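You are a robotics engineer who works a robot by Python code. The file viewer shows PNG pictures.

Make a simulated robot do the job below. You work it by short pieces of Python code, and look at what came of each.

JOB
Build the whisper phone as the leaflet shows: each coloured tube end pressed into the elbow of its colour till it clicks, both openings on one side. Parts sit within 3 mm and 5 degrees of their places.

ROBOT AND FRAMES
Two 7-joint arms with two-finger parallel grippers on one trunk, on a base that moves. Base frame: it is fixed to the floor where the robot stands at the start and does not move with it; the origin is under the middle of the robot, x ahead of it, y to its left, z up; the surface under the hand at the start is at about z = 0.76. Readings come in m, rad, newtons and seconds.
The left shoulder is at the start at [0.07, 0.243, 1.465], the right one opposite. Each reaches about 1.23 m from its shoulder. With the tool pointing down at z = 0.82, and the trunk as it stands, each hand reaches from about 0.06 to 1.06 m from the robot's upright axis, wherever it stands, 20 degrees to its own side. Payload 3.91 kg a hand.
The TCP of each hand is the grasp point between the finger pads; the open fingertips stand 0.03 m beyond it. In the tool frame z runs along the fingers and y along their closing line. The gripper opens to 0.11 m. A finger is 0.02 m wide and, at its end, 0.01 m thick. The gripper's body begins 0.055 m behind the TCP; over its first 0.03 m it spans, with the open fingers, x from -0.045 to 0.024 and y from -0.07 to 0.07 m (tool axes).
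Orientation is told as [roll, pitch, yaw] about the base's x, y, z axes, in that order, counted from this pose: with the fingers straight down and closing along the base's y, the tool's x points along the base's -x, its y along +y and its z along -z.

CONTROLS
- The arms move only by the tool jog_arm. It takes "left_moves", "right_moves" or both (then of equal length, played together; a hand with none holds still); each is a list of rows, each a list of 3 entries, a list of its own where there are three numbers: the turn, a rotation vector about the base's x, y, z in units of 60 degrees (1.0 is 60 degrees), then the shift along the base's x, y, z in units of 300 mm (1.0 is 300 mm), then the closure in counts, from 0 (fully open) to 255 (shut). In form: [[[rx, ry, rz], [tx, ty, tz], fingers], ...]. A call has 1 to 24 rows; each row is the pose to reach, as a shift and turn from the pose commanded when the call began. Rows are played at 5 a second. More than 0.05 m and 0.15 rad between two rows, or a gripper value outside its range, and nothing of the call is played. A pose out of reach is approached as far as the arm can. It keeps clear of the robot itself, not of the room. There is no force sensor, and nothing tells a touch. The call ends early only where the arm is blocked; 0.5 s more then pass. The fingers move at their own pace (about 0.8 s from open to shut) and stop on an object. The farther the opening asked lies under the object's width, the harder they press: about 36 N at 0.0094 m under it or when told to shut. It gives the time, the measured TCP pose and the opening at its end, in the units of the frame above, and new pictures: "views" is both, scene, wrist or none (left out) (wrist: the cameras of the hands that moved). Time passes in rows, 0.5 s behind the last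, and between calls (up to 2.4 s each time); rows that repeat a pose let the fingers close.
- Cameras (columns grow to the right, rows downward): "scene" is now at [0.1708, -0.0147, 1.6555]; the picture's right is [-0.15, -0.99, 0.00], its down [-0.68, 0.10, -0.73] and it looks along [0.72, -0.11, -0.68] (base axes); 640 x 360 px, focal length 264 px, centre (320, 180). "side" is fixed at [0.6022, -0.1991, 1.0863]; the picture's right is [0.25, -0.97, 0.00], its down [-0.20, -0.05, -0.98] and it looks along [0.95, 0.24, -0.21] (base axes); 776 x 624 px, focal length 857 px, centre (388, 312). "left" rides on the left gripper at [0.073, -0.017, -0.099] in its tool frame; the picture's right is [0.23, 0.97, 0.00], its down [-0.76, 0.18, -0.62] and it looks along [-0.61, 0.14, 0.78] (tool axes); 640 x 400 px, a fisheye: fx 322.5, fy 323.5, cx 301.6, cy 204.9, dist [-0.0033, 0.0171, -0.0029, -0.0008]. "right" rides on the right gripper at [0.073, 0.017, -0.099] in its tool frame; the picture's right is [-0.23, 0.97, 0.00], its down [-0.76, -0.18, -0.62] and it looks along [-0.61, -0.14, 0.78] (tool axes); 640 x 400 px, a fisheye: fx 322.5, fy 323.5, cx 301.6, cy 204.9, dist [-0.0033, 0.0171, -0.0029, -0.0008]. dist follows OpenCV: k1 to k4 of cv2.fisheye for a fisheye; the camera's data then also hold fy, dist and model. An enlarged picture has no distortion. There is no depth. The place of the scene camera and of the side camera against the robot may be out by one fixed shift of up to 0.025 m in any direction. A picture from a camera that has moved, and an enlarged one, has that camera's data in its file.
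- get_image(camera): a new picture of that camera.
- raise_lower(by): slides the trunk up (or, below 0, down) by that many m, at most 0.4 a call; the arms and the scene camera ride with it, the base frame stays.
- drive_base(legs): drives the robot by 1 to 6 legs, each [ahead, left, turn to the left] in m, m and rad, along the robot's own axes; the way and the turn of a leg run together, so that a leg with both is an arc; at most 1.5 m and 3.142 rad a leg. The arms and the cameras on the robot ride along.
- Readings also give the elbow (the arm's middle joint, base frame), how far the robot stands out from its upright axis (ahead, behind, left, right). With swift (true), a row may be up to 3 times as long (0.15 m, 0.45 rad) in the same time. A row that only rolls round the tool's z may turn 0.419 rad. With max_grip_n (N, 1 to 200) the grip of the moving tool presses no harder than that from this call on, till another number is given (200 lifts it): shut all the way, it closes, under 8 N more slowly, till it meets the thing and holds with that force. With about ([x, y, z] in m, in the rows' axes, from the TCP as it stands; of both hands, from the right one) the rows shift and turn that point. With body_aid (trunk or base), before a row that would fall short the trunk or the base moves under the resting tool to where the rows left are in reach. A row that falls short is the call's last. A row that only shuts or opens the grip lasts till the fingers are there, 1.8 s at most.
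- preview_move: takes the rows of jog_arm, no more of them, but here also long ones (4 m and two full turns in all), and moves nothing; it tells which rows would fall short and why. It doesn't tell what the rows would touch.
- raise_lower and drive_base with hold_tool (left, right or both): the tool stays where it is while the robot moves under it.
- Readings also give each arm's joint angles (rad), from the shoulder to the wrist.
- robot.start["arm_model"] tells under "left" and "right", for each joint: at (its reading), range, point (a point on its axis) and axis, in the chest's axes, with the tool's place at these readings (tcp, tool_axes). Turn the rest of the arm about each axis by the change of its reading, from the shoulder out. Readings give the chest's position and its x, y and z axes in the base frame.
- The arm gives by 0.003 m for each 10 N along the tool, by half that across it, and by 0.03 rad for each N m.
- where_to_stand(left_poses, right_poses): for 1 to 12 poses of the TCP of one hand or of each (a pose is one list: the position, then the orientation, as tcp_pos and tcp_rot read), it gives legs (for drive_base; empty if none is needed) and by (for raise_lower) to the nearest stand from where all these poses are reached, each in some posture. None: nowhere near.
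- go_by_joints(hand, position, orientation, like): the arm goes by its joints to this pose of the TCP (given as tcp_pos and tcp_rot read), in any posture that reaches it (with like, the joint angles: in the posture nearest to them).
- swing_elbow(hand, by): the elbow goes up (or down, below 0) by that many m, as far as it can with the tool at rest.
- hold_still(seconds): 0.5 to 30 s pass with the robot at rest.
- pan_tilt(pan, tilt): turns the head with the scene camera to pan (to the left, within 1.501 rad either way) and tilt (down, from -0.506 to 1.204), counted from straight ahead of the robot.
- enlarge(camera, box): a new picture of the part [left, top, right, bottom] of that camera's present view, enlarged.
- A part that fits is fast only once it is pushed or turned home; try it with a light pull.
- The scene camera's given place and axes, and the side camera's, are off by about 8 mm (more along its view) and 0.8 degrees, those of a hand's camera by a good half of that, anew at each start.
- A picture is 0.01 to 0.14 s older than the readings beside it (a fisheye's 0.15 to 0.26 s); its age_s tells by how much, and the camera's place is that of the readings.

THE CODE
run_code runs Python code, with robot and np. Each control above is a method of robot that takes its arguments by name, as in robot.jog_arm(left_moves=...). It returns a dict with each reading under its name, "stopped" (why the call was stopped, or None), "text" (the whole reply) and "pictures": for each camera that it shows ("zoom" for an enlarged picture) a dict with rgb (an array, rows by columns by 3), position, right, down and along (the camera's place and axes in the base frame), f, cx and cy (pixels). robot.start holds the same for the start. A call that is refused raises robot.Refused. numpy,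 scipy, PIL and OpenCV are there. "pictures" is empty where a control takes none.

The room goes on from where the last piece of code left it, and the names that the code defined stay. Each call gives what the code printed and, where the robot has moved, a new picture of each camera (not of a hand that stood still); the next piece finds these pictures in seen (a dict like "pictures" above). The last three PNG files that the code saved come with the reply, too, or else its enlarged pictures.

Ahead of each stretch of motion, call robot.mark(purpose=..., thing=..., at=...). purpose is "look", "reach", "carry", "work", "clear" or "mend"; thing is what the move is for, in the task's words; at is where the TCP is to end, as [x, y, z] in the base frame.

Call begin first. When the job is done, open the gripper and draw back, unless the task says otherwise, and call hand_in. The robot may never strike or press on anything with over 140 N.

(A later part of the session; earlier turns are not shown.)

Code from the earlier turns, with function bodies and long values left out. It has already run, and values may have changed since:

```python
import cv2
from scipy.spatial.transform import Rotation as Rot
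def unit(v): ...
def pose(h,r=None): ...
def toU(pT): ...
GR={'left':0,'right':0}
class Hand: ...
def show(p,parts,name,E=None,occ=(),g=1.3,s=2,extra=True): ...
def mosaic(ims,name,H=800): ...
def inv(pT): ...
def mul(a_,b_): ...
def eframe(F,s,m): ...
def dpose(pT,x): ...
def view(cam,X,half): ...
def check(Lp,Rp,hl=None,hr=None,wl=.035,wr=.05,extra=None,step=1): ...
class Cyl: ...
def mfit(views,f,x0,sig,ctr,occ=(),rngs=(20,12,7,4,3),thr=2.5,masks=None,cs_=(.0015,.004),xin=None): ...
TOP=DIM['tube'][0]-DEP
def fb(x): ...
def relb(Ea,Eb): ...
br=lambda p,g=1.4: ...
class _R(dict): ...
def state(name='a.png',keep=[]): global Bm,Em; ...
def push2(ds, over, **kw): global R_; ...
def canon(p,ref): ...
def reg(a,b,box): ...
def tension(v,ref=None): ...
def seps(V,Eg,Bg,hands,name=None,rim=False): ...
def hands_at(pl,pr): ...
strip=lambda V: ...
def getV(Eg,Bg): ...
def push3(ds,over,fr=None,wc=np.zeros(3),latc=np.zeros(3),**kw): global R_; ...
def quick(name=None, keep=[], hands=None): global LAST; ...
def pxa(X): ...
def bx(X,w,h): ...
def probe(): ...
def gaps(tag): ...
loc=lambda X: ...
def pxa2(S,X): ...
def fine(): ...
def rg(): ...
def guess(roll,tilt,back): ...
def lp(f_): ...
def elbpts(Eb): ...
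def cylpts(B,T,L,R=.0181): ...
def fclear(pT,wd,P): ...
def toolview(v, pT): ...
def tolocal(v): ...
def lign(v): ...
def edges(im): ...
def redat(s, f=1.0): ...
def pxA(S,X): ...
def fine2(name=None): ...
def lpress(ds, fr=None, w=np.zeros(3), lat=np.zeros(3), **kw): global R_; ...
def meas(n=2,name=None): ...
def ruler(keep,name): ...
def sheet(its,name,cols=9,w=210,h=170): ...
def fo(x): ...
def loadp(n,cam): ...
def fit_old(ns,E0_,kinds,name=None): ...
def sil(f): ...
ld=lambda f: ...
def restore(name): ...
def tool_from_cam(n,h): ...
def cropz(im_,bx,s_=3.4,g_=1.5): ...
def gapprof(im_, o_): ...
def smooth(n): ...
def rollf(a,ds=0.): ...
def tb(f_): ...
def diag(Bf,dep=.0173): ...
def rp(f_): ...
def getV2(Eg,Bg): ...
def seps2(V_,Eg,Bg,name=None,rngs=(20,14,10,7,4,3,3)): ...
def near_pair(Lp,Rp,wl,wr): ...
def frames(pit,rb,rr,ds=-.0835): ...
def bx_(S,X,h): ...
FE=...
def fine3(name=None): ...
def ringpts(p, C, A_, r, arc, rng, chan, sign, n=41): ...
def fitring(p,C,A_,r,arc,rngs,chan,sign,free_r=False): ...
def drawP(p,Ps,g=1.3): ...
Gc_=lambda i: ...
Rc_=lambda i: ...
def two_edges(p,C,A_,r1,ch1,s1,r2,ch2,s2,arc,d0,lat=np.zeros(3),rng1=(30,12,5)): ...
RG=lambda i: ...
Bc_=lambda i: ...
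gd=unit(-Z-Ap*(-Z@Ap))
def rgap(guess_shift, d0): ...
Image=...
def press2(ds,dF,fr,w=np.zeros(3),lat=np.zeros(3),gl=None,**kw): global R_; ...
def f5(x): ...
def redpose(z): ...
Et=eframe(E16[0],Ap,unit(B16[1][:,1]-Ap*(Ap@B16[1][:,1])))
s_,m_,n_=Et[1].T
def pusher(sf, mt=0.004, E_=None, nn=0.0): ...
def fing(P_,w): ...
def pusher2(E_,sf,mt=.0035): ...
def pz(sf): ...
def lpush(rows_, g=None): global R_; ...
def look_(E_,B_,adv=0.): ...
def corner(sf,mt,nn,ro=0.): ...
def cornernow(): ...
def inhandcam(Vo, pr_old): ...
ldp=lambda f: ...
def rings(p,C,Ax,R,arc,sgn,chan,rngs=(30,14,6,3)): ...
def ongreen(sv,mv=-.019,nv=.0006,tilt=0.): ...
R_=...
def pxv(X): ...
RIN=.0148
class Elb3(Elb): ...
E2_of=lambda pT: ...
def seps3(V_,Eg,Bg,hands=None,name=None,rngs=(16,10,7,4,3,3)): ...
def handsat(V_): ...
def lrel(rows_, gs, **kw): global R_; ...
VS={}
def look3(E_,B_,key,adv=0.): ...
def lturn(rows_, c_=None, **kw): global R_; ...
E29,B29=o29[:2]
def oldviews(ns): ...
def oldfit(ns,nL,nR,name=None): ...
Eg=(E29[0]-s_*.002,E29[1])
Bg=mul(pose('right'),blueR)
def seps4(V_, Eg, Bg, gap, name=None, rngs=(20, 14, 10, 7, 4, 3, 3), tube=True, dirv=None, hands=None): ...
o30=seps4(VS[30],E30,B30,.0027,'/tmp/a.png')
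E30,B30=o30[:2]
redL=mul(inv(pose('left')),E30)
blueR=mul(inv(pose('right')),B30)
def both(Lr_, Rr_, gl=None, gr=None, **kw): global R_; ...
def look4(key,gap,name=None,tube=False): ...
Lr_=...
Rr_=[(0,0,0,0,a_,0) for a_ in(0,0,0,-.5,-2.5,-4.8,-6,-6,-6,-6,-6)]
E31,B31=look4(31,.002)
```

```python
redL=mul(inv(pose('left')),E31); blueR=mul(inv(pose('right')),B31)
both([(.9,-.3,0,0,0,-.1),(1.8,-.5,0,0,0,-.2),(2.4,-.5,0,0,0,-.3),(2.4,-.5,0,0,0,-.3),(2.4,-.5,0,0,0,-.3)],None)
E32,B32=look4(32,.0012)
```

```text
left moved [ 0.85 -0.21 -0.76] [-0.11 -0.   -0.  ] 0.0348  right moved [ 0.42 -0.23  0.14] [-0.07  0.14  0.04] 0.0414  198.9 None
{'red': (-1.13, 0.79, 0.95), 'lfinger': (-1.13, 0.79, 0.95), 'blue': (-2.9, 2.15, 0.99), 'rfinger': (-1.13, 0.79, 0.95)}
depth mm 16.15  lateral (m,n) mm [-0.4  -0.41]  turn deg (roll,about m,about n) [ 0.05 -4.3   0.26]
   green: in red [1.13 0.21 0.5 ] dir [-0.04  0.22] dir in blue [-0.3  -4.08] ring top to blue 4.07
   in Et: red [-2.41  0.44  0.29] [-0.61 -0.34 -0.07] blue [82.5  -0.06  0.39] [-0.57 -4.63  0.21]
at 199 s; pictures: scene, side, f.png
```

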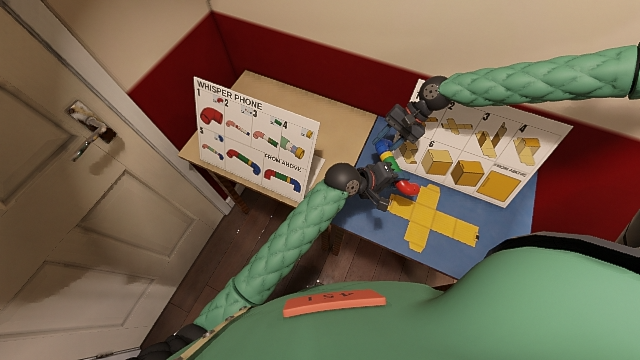

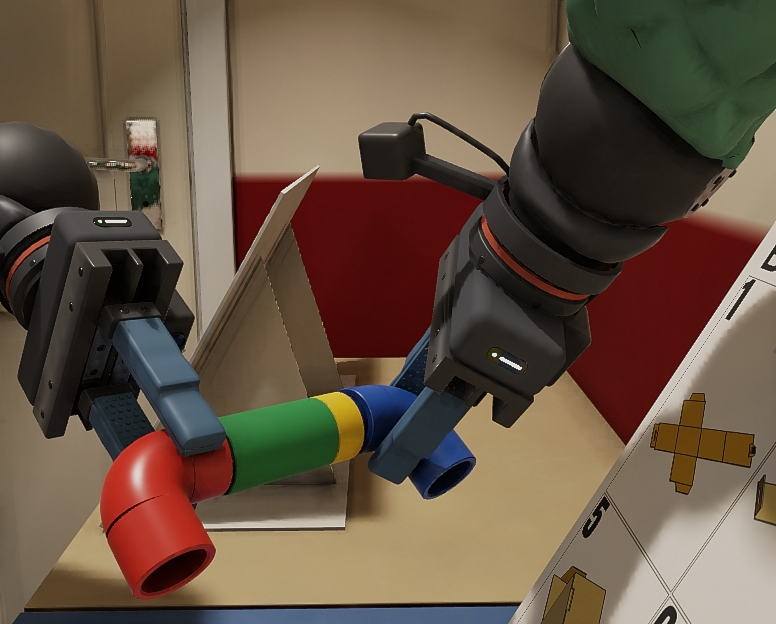

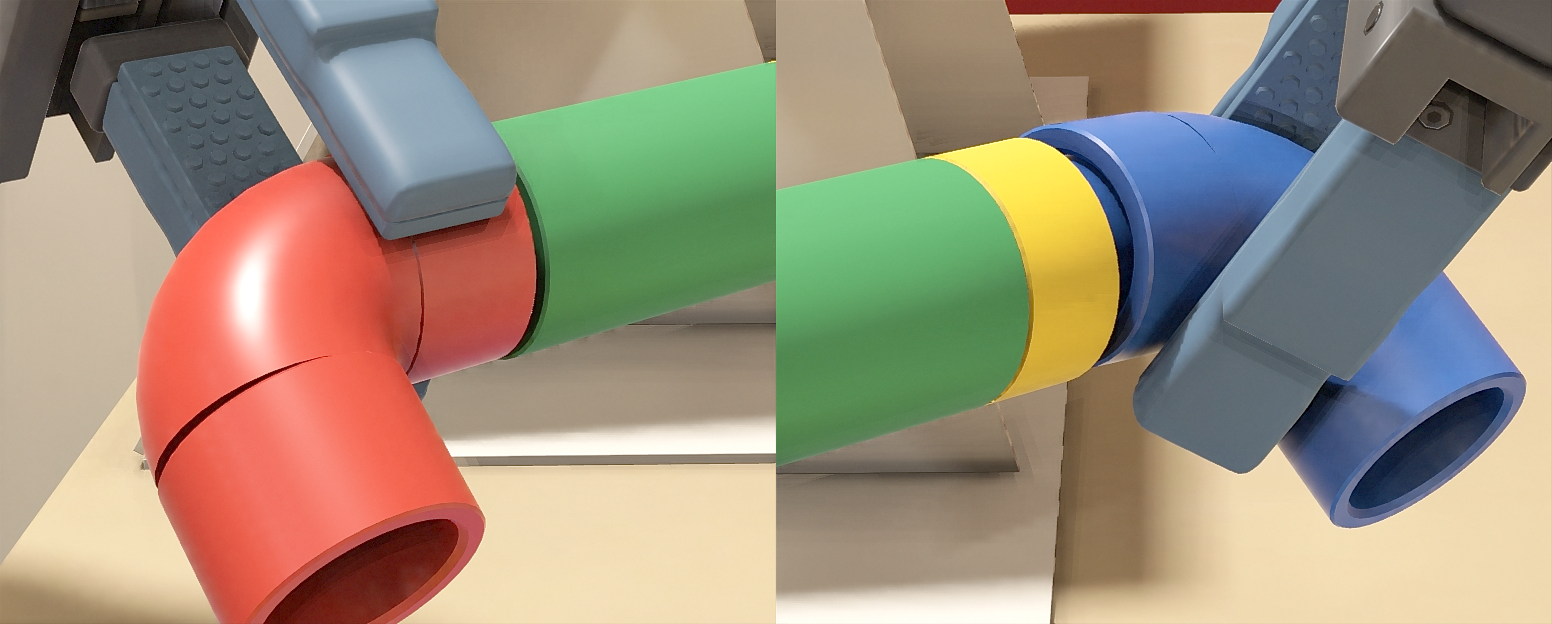

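```python
redL=mul(inv(pose('left')),E32); blueR=mul(inv(pose('right')),B32)
robot.mark(purpose='work',thing='light pull on the red joint',at=(pose('left')[0]-s_*.003).tolist())
both([(-a_,0,0,0,0,0) for a_ in(1.5,3,4.3,5.2,5.2,5.2)],None)
E33,B33=look4(33,.0012)
```

```text
left moved [-4.25 -1.27  1.54] [-0.02 -0.29 -0.21] 0.0349  right moved [-0.79 -0.3  -0.23] [ 0.13 -0.29  0.03] 0.0414  200.2 None
{'red': (-2.51, 0.97, 0.95), 'lfinger': (-2.51, 0.97, 0.95), 'blue': (-4.19, 2.28, 0.99), 'rfinger': (-2.51, 0.97, 0.95)}
depth mm 14.65  lateral (m,n) mm [ 0.68 -1.39]  turn deg (roll,about m,about n) [ 0.1  -4.09  0.6 ]
   green: in red [2.97 0.24 0.2 ] dir [ 0.64 -0.25] dir in blue [ 0.03 -4.34] ring top to blue 3.74
   in Et: red [-5.96 -0.41  0.92] [-0.61 -0.68 -0.49] blue [80.46 -0.48  0.56] [-0.54 -4.77  0.13]
at 200 s; pictures: scene, side, f.png
```

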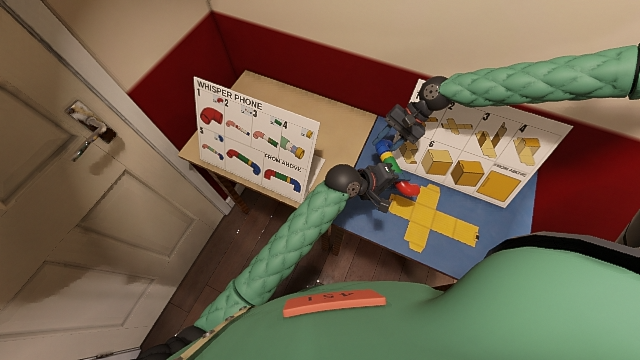

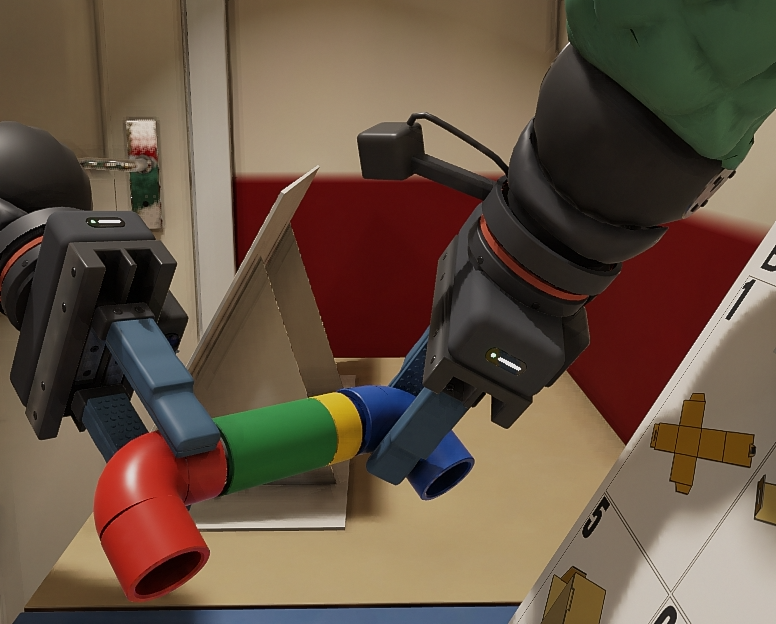

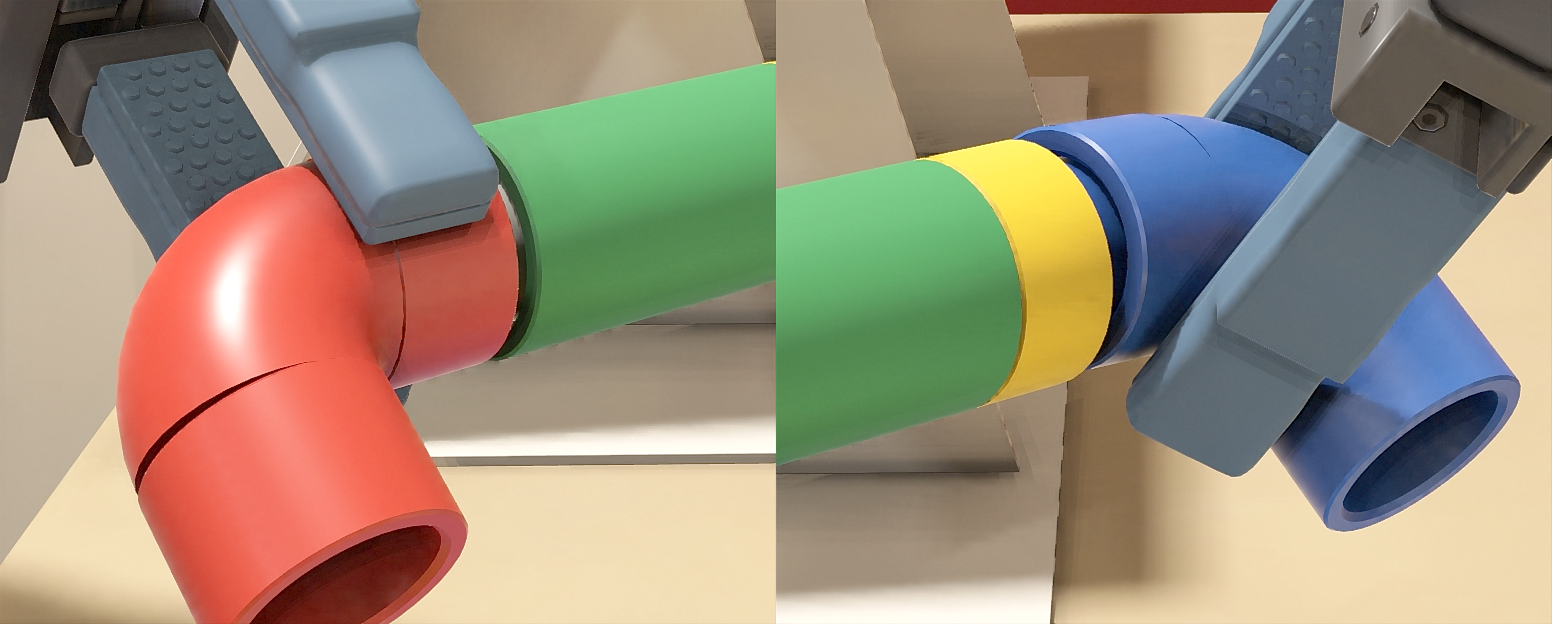

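```python
redL=mul(inv(pose('left')),E33); blueR=mul(inv(pose('right')),B33)
pr_b=pose('right'); check(None,[toU((pr_b[0]+s_*.05,Rot.from_rotvec(m_*np.radians(5.4)).as_matrix()@pr_b[1]))])
ds_=[0,0,1,5,12,21,31,40,45,46,46]
Lr_=[(0,.2*f_,0,0,2.95*f_,-1.26*f_) for f_ in[.3,.7]+[1]*9]
Rr_=[(d_,0,0,0,5.4*f_,0) for d_,f_ in zip(ds_,[.4,.8]+[1]*9)]
robot.mark(purpose='mend',thing='blue elbow drawn off the tube to start its fit afresh',at=(pr_b[0]+s_*.046).tolist())
both(Lr_,Rr_)
Eg=mul(pose('left'),redL); Bg=mul(pose('right'),blueR); tip_=Eg[0]+s_*.103
def getV5(Eg,Bg,tip_):
    c_=(Eg[0]+Bg[0])/2+m_*.012
    return [view('side',c_,.125),view('side',tip_+s_*.015,.05),view('scene',c_,.125),view('right',Bg[0]+s_*.0+m_*.008,.055),view('right',tip_-s_*.025,.055),view('left',Eg[0]-s_*.02,.06),view('side',Eg[0]-s_*.015+m_*.01,.055),view('side',Bg[0]+s_*.02+m_*.02,.055)]
VS[34]=getV5(Eg,Bg,tip_); o34=seps4(VS[34],Eg,Bg,.003,'/tmp/a.png',dirv=s_); E34,B34=o34[:2]
```

```text
0 [ 0.909 -0.245  0.933] [ 1.012 -0.404  0.921] LR 98 Lroom 131 Rroom 26 sw 10 108 mg 0.47 0.68 q6L -0.97 
left moved [ 1.47  0.12 -1.04] [ 0.17  3.07 -1.73] 0.0349  right moved [44.48 -0.21 -3.81] [-0.14  5.2   0.02] 0.0414  202.5 None
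depth mm -30.15  lateral (m,n) mm [4.66 6.23]  turn deg (roll,about m,about n) [-0.23 -2.14  2.17]
   green: in red [-0.38  0.13  0.45] dir [2.66 1.77] dir in blue [ 0.49 -0.36] ring top to blue 48.96
   tube: base in red [-17.82  -0.24  -1.34] dir [2.04 1.44] tip in blue [-28.79   0.48  -3.46]
   in Et: red [-3.91 -1.09 -0.44] [-0.54  2.45 -1.96] blue [127.54  -0.89   0.14] [-0.75  0.33  0.22]
at 203 s; pictures: scene, right, left, side, a.png
```

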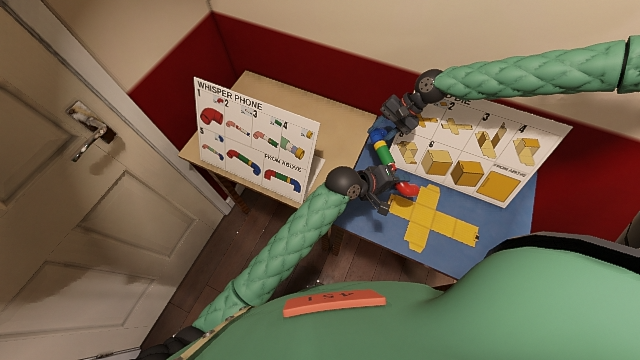

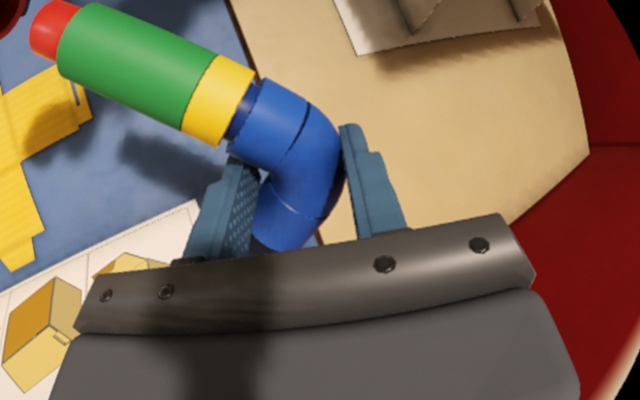

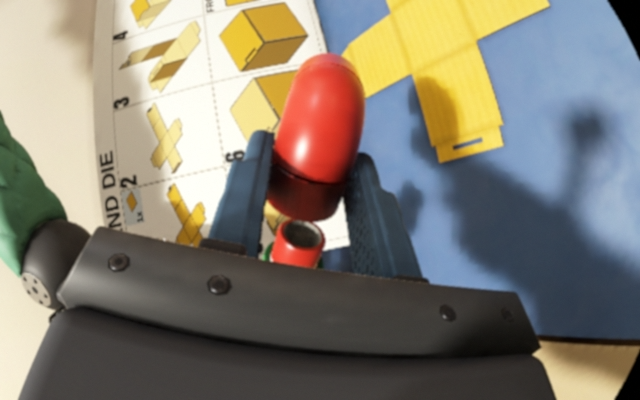

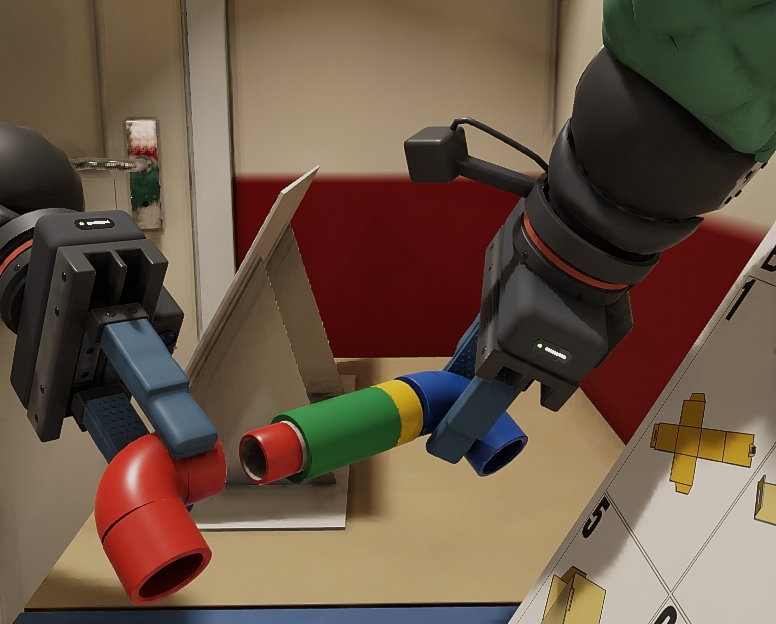

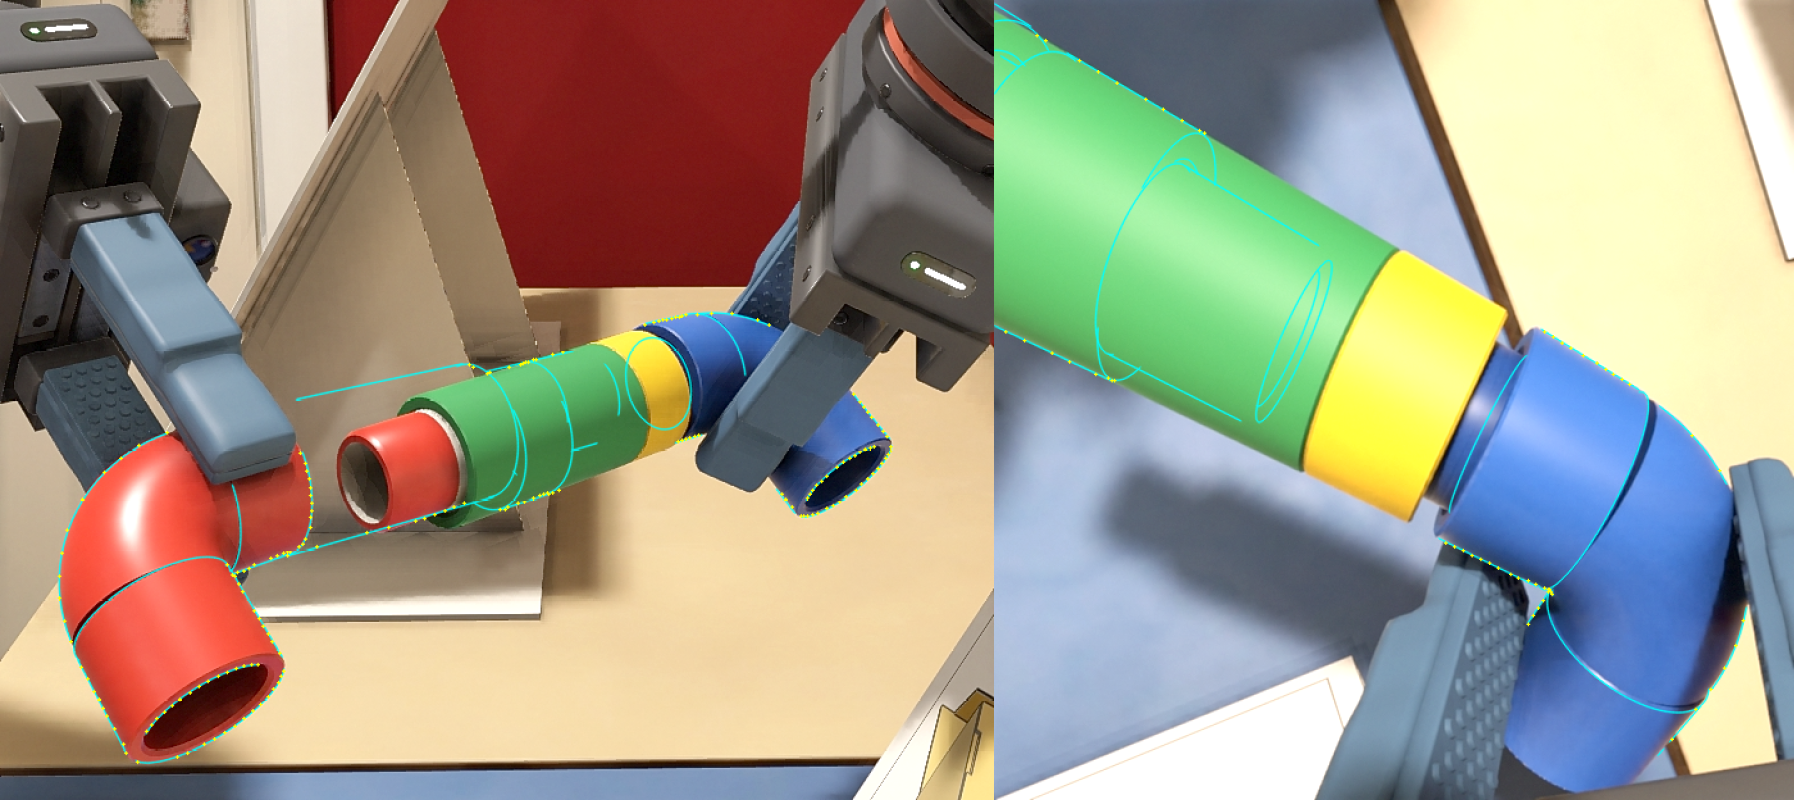

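```python
import inspect
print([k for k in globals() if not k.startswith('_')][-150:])
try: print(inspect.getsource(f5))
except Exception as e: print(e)
V=VS[34]
print([ (v['cam'],v['rgb'].shape) for v in V])
mosaic([br(V[0],1.2),br(V[4],1.2)],'a.png',700)
mosaic([br(V[1],1.2),br(V[3],1.2)],'b.png',700)
```

```text
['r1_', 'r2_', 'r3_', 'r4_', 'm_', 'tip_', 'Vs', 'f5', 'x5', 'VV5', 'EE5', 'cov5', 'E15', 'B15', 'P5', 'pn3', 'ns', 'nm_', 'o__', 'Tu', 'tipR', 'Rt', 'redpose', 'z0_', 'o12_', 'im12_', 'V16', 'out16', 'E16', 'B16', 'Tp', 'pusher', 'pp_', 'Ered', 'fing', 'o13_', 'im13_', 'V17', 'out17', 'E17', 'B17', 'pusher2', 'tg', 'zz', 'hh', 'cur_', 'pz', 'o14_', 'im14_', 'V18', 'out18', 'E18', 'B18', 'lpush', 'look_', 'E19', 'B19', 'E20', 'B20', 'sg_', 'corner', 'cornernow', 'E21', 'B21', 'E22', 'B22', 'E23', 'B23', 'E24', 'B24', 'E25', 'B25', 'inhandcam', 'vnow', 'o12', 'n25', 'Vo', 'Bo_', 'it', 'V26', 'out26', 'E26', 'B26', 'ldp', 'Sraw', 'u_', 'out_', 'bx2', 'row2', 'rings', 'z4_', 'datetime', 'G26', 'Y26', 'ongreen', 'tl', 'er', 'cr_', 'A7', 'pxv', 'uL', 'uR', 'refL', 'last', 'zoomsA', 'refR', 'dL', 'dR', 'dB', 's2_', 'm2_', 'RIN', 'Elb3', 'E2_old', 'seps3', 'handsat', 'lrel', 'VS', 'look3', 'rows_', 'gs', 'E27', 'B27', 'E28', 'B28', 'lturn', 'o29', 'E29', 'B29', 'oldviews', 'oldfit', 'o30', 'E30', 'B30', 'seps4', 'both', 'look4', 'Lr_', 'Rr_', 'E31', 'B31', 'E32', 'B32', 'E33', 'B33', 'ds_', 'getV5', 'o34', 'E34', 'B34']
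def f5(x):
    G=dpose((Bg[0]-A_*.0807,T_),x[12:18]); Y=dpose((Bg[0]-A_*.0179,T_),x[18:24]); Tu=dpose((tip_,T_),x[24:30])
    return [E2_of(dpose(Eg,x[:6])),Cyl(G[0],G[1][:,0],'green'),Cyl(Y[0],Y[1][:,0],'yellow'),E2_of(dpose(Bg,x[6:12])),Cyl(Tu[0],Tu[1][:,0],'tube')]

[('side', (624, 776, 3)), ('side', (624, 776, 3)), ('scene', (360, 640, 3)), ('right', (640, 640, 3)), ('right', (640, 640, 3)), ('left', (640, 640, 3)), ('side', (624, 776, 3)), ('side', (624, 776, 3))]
at 203 s; pictures: a.png, b.png
```

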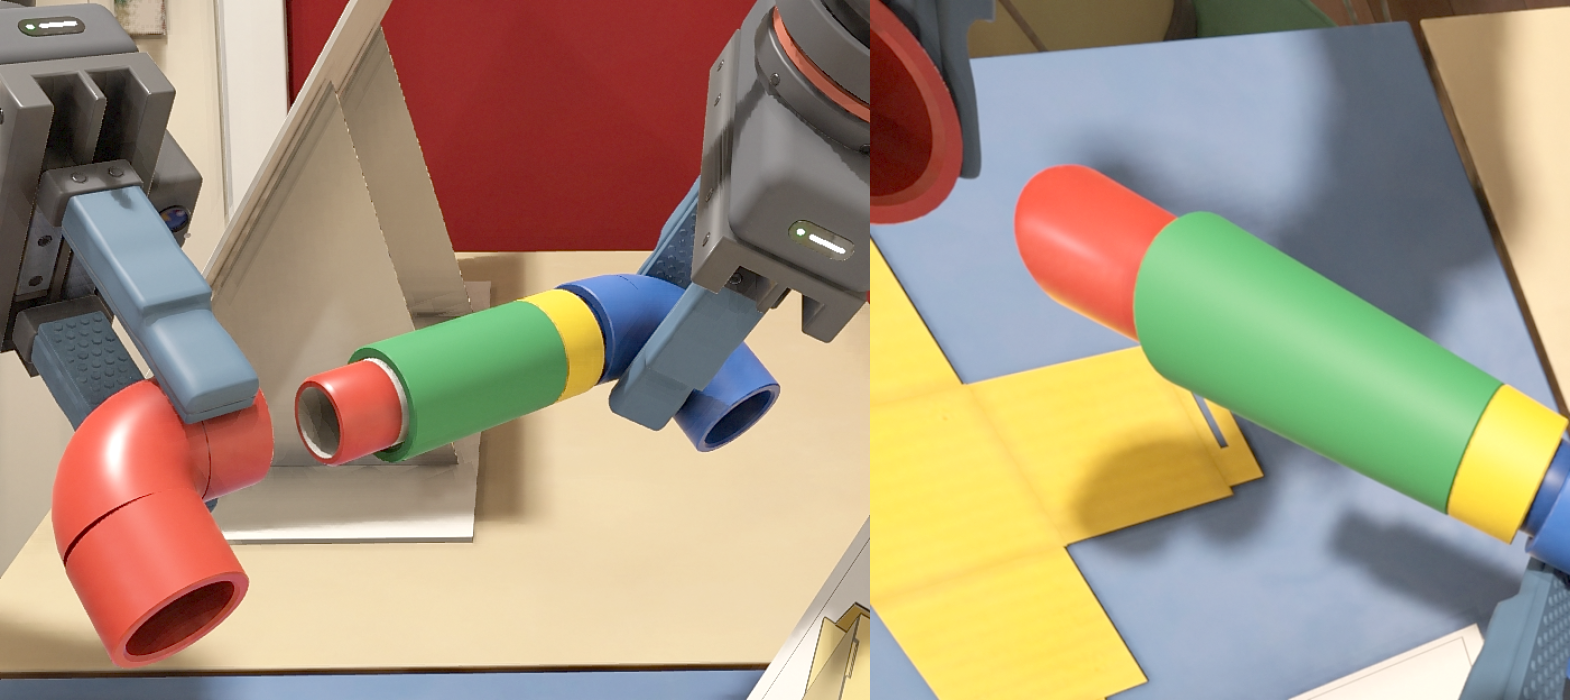

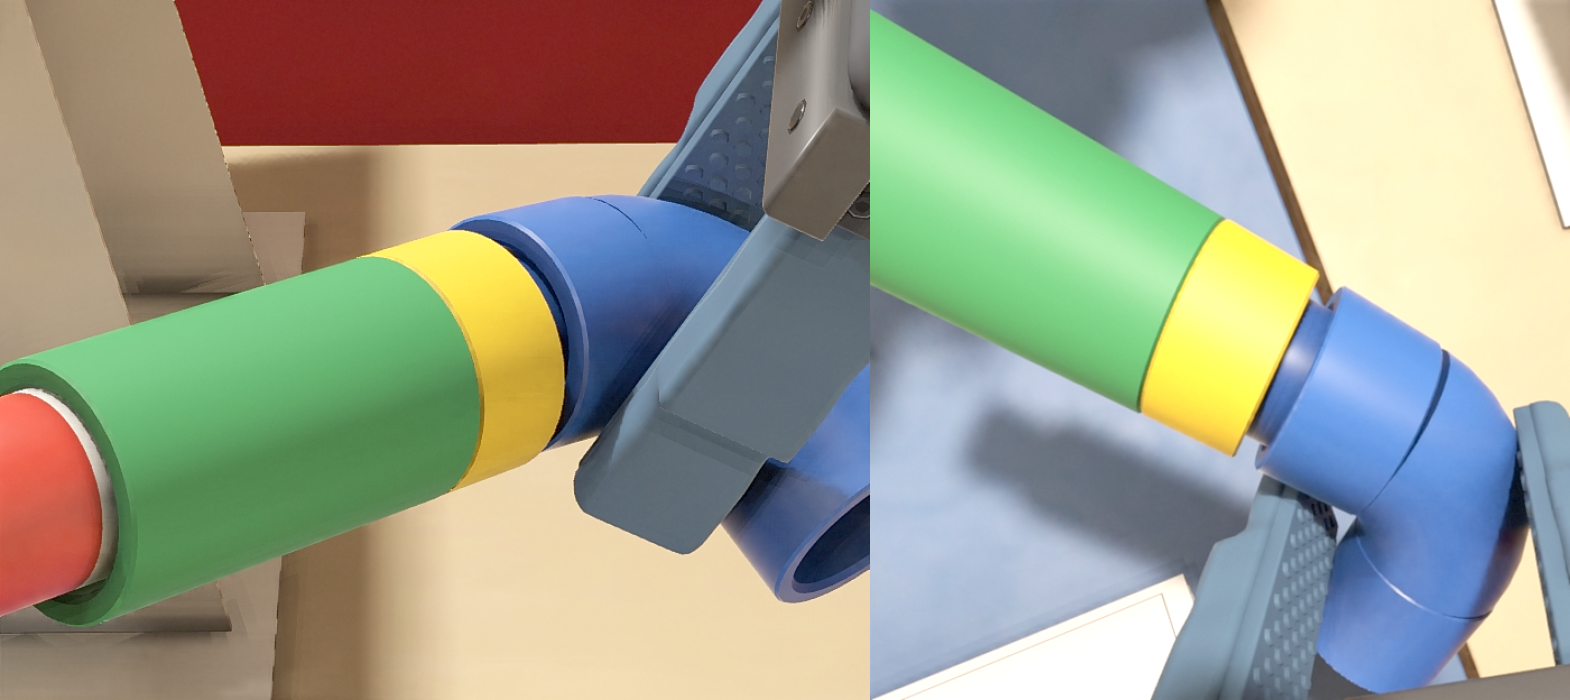

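```python
import io,contextlib
def sepsB(V_,Eg,Bg,gapB,depthB,dirv,name=None,rngs=(24,16,10,7,4,3,3),idx=(0,4)):
    # gapB: ring top to blue rim, depthB: tube depth in blue, dirv: tube direction (red->blue)
    A_=unit(dirv); mm=unit(Eg[1][:,1]-A_*(A_@Eg[1][:,1])); T_=np.c_[A_,mm,np.cross(A_,mm)]; hands=[Hand('left'),Hand('right')]; c_=(Eg[0]+Bg[0])/2+m_*.012; sag=gd*.0006
    def f_(x):
        G=dpose((Bg[0]-A_*(gapB+.08)+sag,T_),x[12:18]); Y=dpose((Bg[0]-A_*(gapB+.0172)+sag,T_),x[18:24]); Tu=dpose((Bg[0]+A_*(depthB-.1205),T_),x[24:30])
        return [E2_of(dpose(Eg,x[:6])),Cyl(G[0],G[1][:,0],'green'),Cyl(Y[0],Y[1][:,0],'yellow'),E2_of(dpose(Bg,x[6:12])),Cyl(Tu[0],Tu[1][:,0],'tube')]
    with contextlib.redirect_stdout(io.StringIO()):
        x,VV_,E_,cov,_=mfit(V_,f_,np.zeros(30),([.003]*3+[.04]*3)*2+([.003]*3+[.03]*3)*3,c_,hands,cs_=(.002,.003),rngs=rngs)
    E1=dpose(Eg,x[:6]); B1=dpose(Bg,x[6:12]); P=f_(x); Bf=eframe(B1[0],-B1[1][:,0],B1[1][:,1]); inE=lambda X:(Et[1].T@(X-Et[0])*1e3).round(2)
    print('red',inE(E1[0]),np.degrees(Et[1].T@Rot.from_matrix(E1[1]@Et[1].T).as_rotvec()).round(2),'blue',inE(B1[0]),np.degrees(Et[1].T@Rot.from_matrix(Bf[1]@Et[1].T).as_rotvec()).round(2))
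    for nm,q in(('green',P[1]),('yellow',P[2]),('tube',P[4])): print(nm,inE(q.B),inE(q.B+q.a*q.L),'dir',np.degrees(Et[1].T@q.a)[1:].round(2),'end in blue',(Bf[1].T@(q.B+q.a*q.L-B1[0])*1e3).round(2),'dir in blue',np.degrees(Bf[1].T@q.a)[1:].round(2))
    if name: mosaic([show(VV_[i],P,None,E_[i],hands,s=1) for i in idx],name,800)
    return E1,B1,VV_,P
dv=unit(s_-n_*np.radians(3))
o35=sepsB(VS[34],E34,B34,.004,.0155,dv,'a.png')
P=o35[3]
o35=sepsB(VS[34],o35[0],o35[1],.004,.0155,P[1].a,'a.png')
```

```text
red [-4.25 -1.32 -0.06] [-0.54  2.58 -1.91] blue [127.06  -1.04   0.51] [-0.74  0.48  0.19]
green [44.23  2.15  5.81] [106.91   0.25   2.49] dir [-1.73 -3.02] end in blue [-20.16   1.33   1.83] dir in blue [-1.89 -2.57]
yellow [106.68   0.26   2.48] [123.82  -0.37   1.22] dir [-2.1  -4.19] end in blue [-3.24  0.67  0.69] dir in blue [-2.24 -3.74]
tube [23.17  2.35  6.22] [143.16   3.09  -4.87] dir [ 0.35 -5.28] end in blue [16.15  4.14 -5.2 ] dir in blue [ 0.23 -4.8 ]
red [-4.2  -1.12  0.17] [-0.55  2.55 -1.91] blue [126.68  -0.73   0.43] [-0.73  0.65  0.18]
green [44.02  2.46  5.74] [106.7    0.52   2.44] dir [-1.77 -3.01] end in blue [-20.     1.28   1.8 ] dir in blue [-1.91 -2.38]
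yellow [106.49   0.53   2.45] [123.63  -0.11   1.17] dir [-2.11 -4.24] end in blue [-3.05  0.62  0.72] dir in blue [-2.24 -3.62]
tube [23.15  2.71  6.32] [143.43  -0.95   0.19] dir [-1.74 -2.92] end in blue [16.76 -0.28 -0.06] dir in blue [-1.89 -2.29]
at 203 s; pictures: a.png
```

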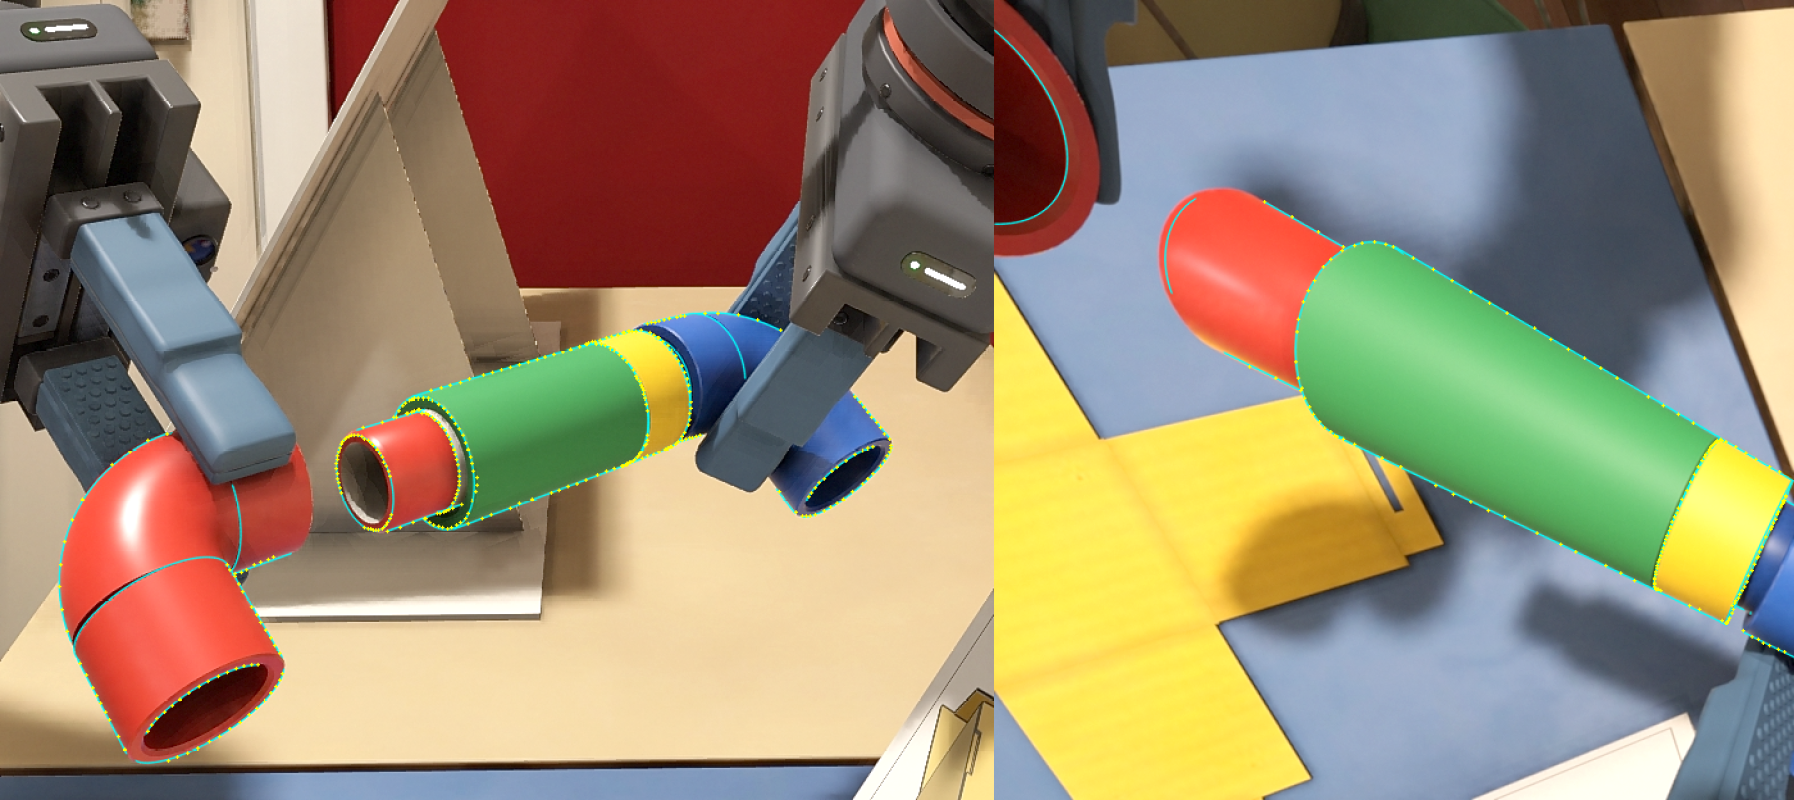

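```python
print('TOP',TOP)
E35,B35,_,P35=o35; Tu=P35[4]
def tored(E1,Tu,depth,roll=None,off=(0,0)):
    # row for both() that puts red's rim on the tube's axis at that depth
    a=Tu.a; rv=np.degrees(Et[1].T@Rot.from_matrix(E1[1]@Et[1].T).as_rotvec()); d=np.degrees(Et[1].T@a)
    w=np.array([0 if roll is None else roll-rv[0],-d[2]-rv[1],d[1]-rv[2]])
    c0=E1[0]-E1[1][:,0]*.009; c1=Tu.B+a*(depth-.009)
    return np.r_[Et[1].T@(c1-c0)*1e3+np.r_[0,off],w]
x=tored(E35,Tu,-.003,roll=-.7); print(x.round(2))
pl=pose('left'); tg=(pl[0]+Et[1]@x[:3]*1e-3,pl[1])
robot.mark(purpose='mend',thing='red elbow',at=tg[0].tolist())
rows=[np.r_[x[0]*a,x[1:]*b] for a,b in((.25,.45),(.65,.85),(.92,1),(1,1),(1,1))]
both(rows,None)
Eg=mul(pose('left'),redL); Bg=mul(pose('right'),blueR); VS[36]=getV5(Eg,Bg,Tu.B)
o36=sepsB(VS[36],Eg,Bg,.003,.0168,Tu.a,'a.png',idx=(1,4))
print(tored(o36[0],o36[3][4],0,roll=-.7).round(2))
```

```text
TOP 0.10106
[24.36  3.89  6.36 -0.15  0.37  0.16]
left moved [23.6   4.6   7.53] [0.08 0.22 0.4 ] 0.0349  right moved [-0.25  0.19 -0.  ] [0. 0. 0.] 0.0414  203.7 None
red [19.28  3.77  6.31] [-0.52  3.26 -1.73] blue [126.81  -0.68   0.31] [-0.64  0.71  0.15]
green [44.47  2.52  5.6 ] [107.15   0.51   2.29] dir [-1.84 -3.01] end in blue [-19.68   1.22   1.76] dir in blue [-1.96 -2.32]
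yellow [106.73   0.6    2.19] [123.88  -0.04   0.97] dir [-2.12 -4.06] end in blue [-2.94  0.64  0.64] dir in blue [-2.23 -3.38]
tube [23.25  2.86  5.64] [143.58  -0.01  -0.01] dir [-1.37 -2.69] end in blue [16.78  0.63 -0.1 ] dir in blue [-1.49 -1.99]
[ 3.96 -0.97 -0.75 -0.18 -0.57  0.37]
at 204 s; pictures: scene, left, side, a.png
```

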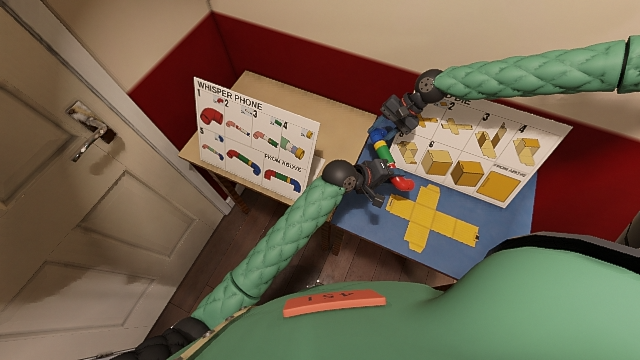

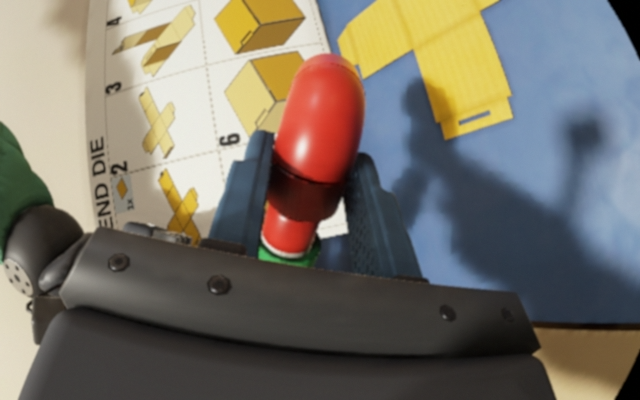

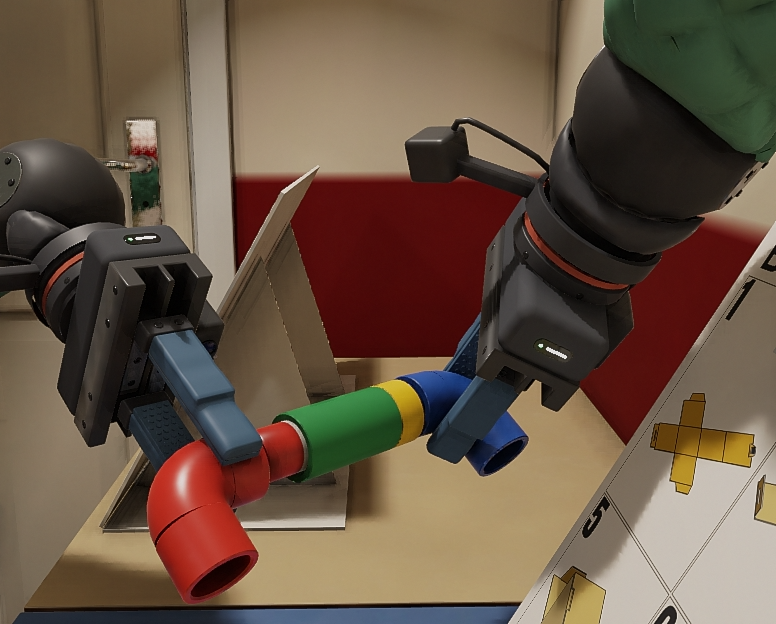

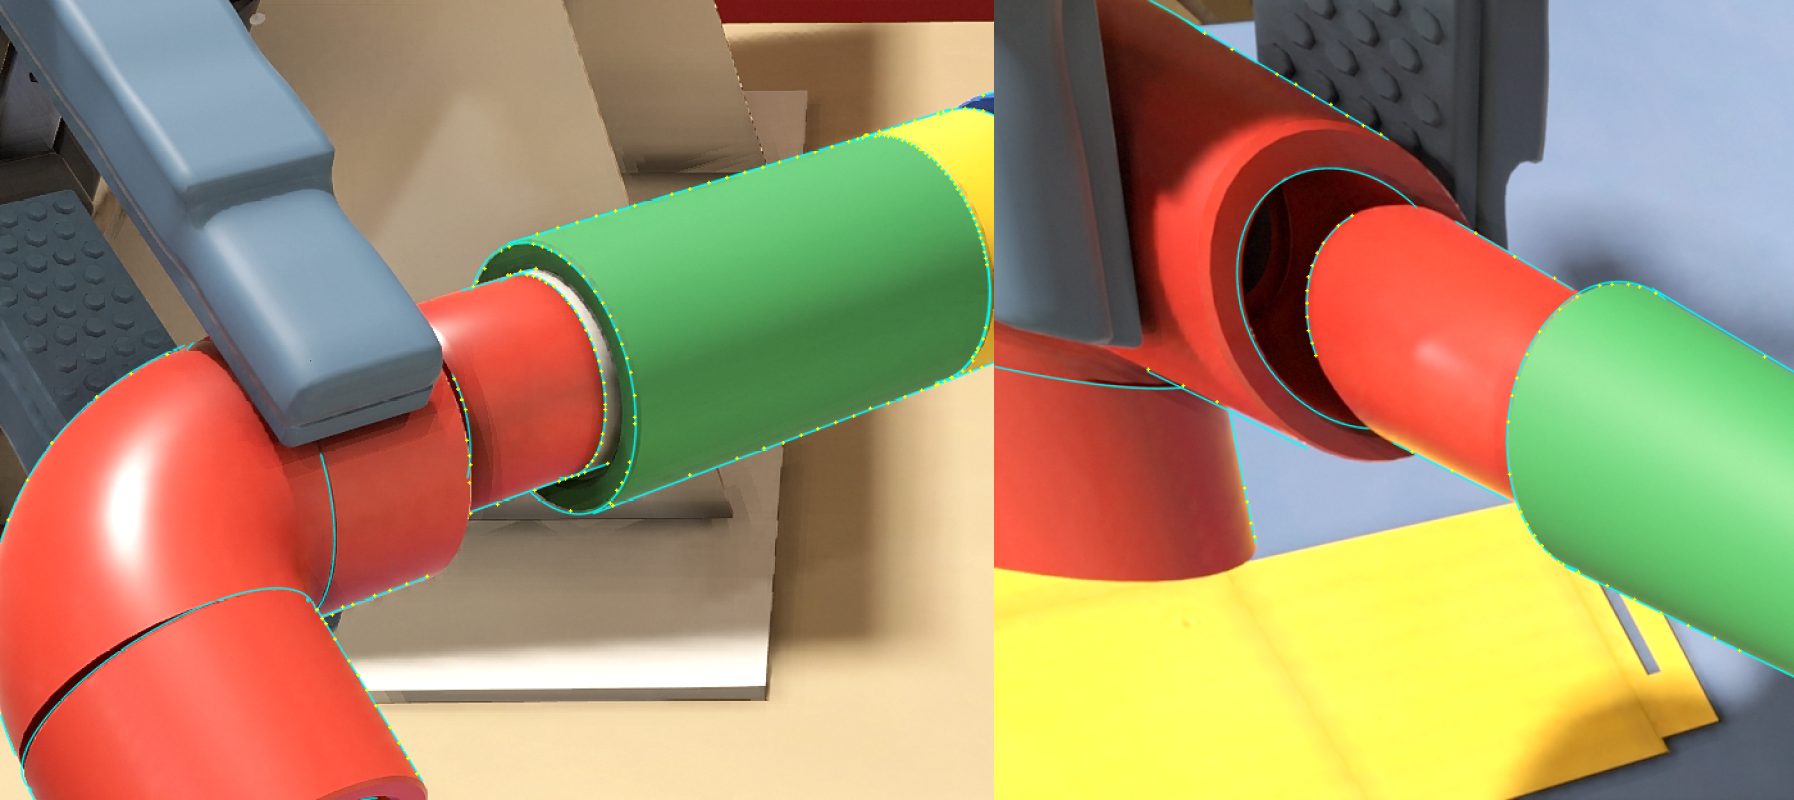

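```python
v=view('right',o36[0][0]-s_*.006,.028)
im=np.clip(255*(v['rgb']/255.)**.4*1.3,0,255).astype(np.uint8)
Image.fromarray(cv2.resize(im,None,fx=1.6,fy=1.6,interpolation=cv2.INTER_CUBIC)).save('a.png')
o36b=sepsB(VS[36]+[v],o36[0],o36[1],.003,.0168,unit(o36[3][1].a),'b.png',idx=(1,8),rngs=(10,7,4,3,3))
print(tored(o36b[0],o36b[3][4],0,roll=-.7).round(2))
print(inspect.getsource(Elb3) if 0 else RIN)
```

```text
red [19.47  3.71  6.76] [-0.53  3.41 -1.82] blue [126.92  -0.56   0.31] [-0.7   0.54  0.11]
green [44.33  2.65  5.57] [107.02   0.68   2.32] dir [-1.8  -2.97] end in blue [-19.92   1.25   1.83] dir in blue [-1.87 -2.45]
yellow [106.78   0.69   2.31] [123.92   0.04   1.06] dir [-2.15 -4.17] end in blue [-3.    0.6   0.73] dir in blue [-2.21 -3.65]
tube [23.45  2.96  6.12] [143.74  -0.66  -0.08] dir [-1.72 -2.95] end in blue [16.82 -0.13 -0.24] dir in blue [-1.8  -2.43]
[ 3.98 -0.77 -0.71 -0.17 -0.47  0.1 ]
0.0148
at 204 s; pictures: a.png, b.png
```

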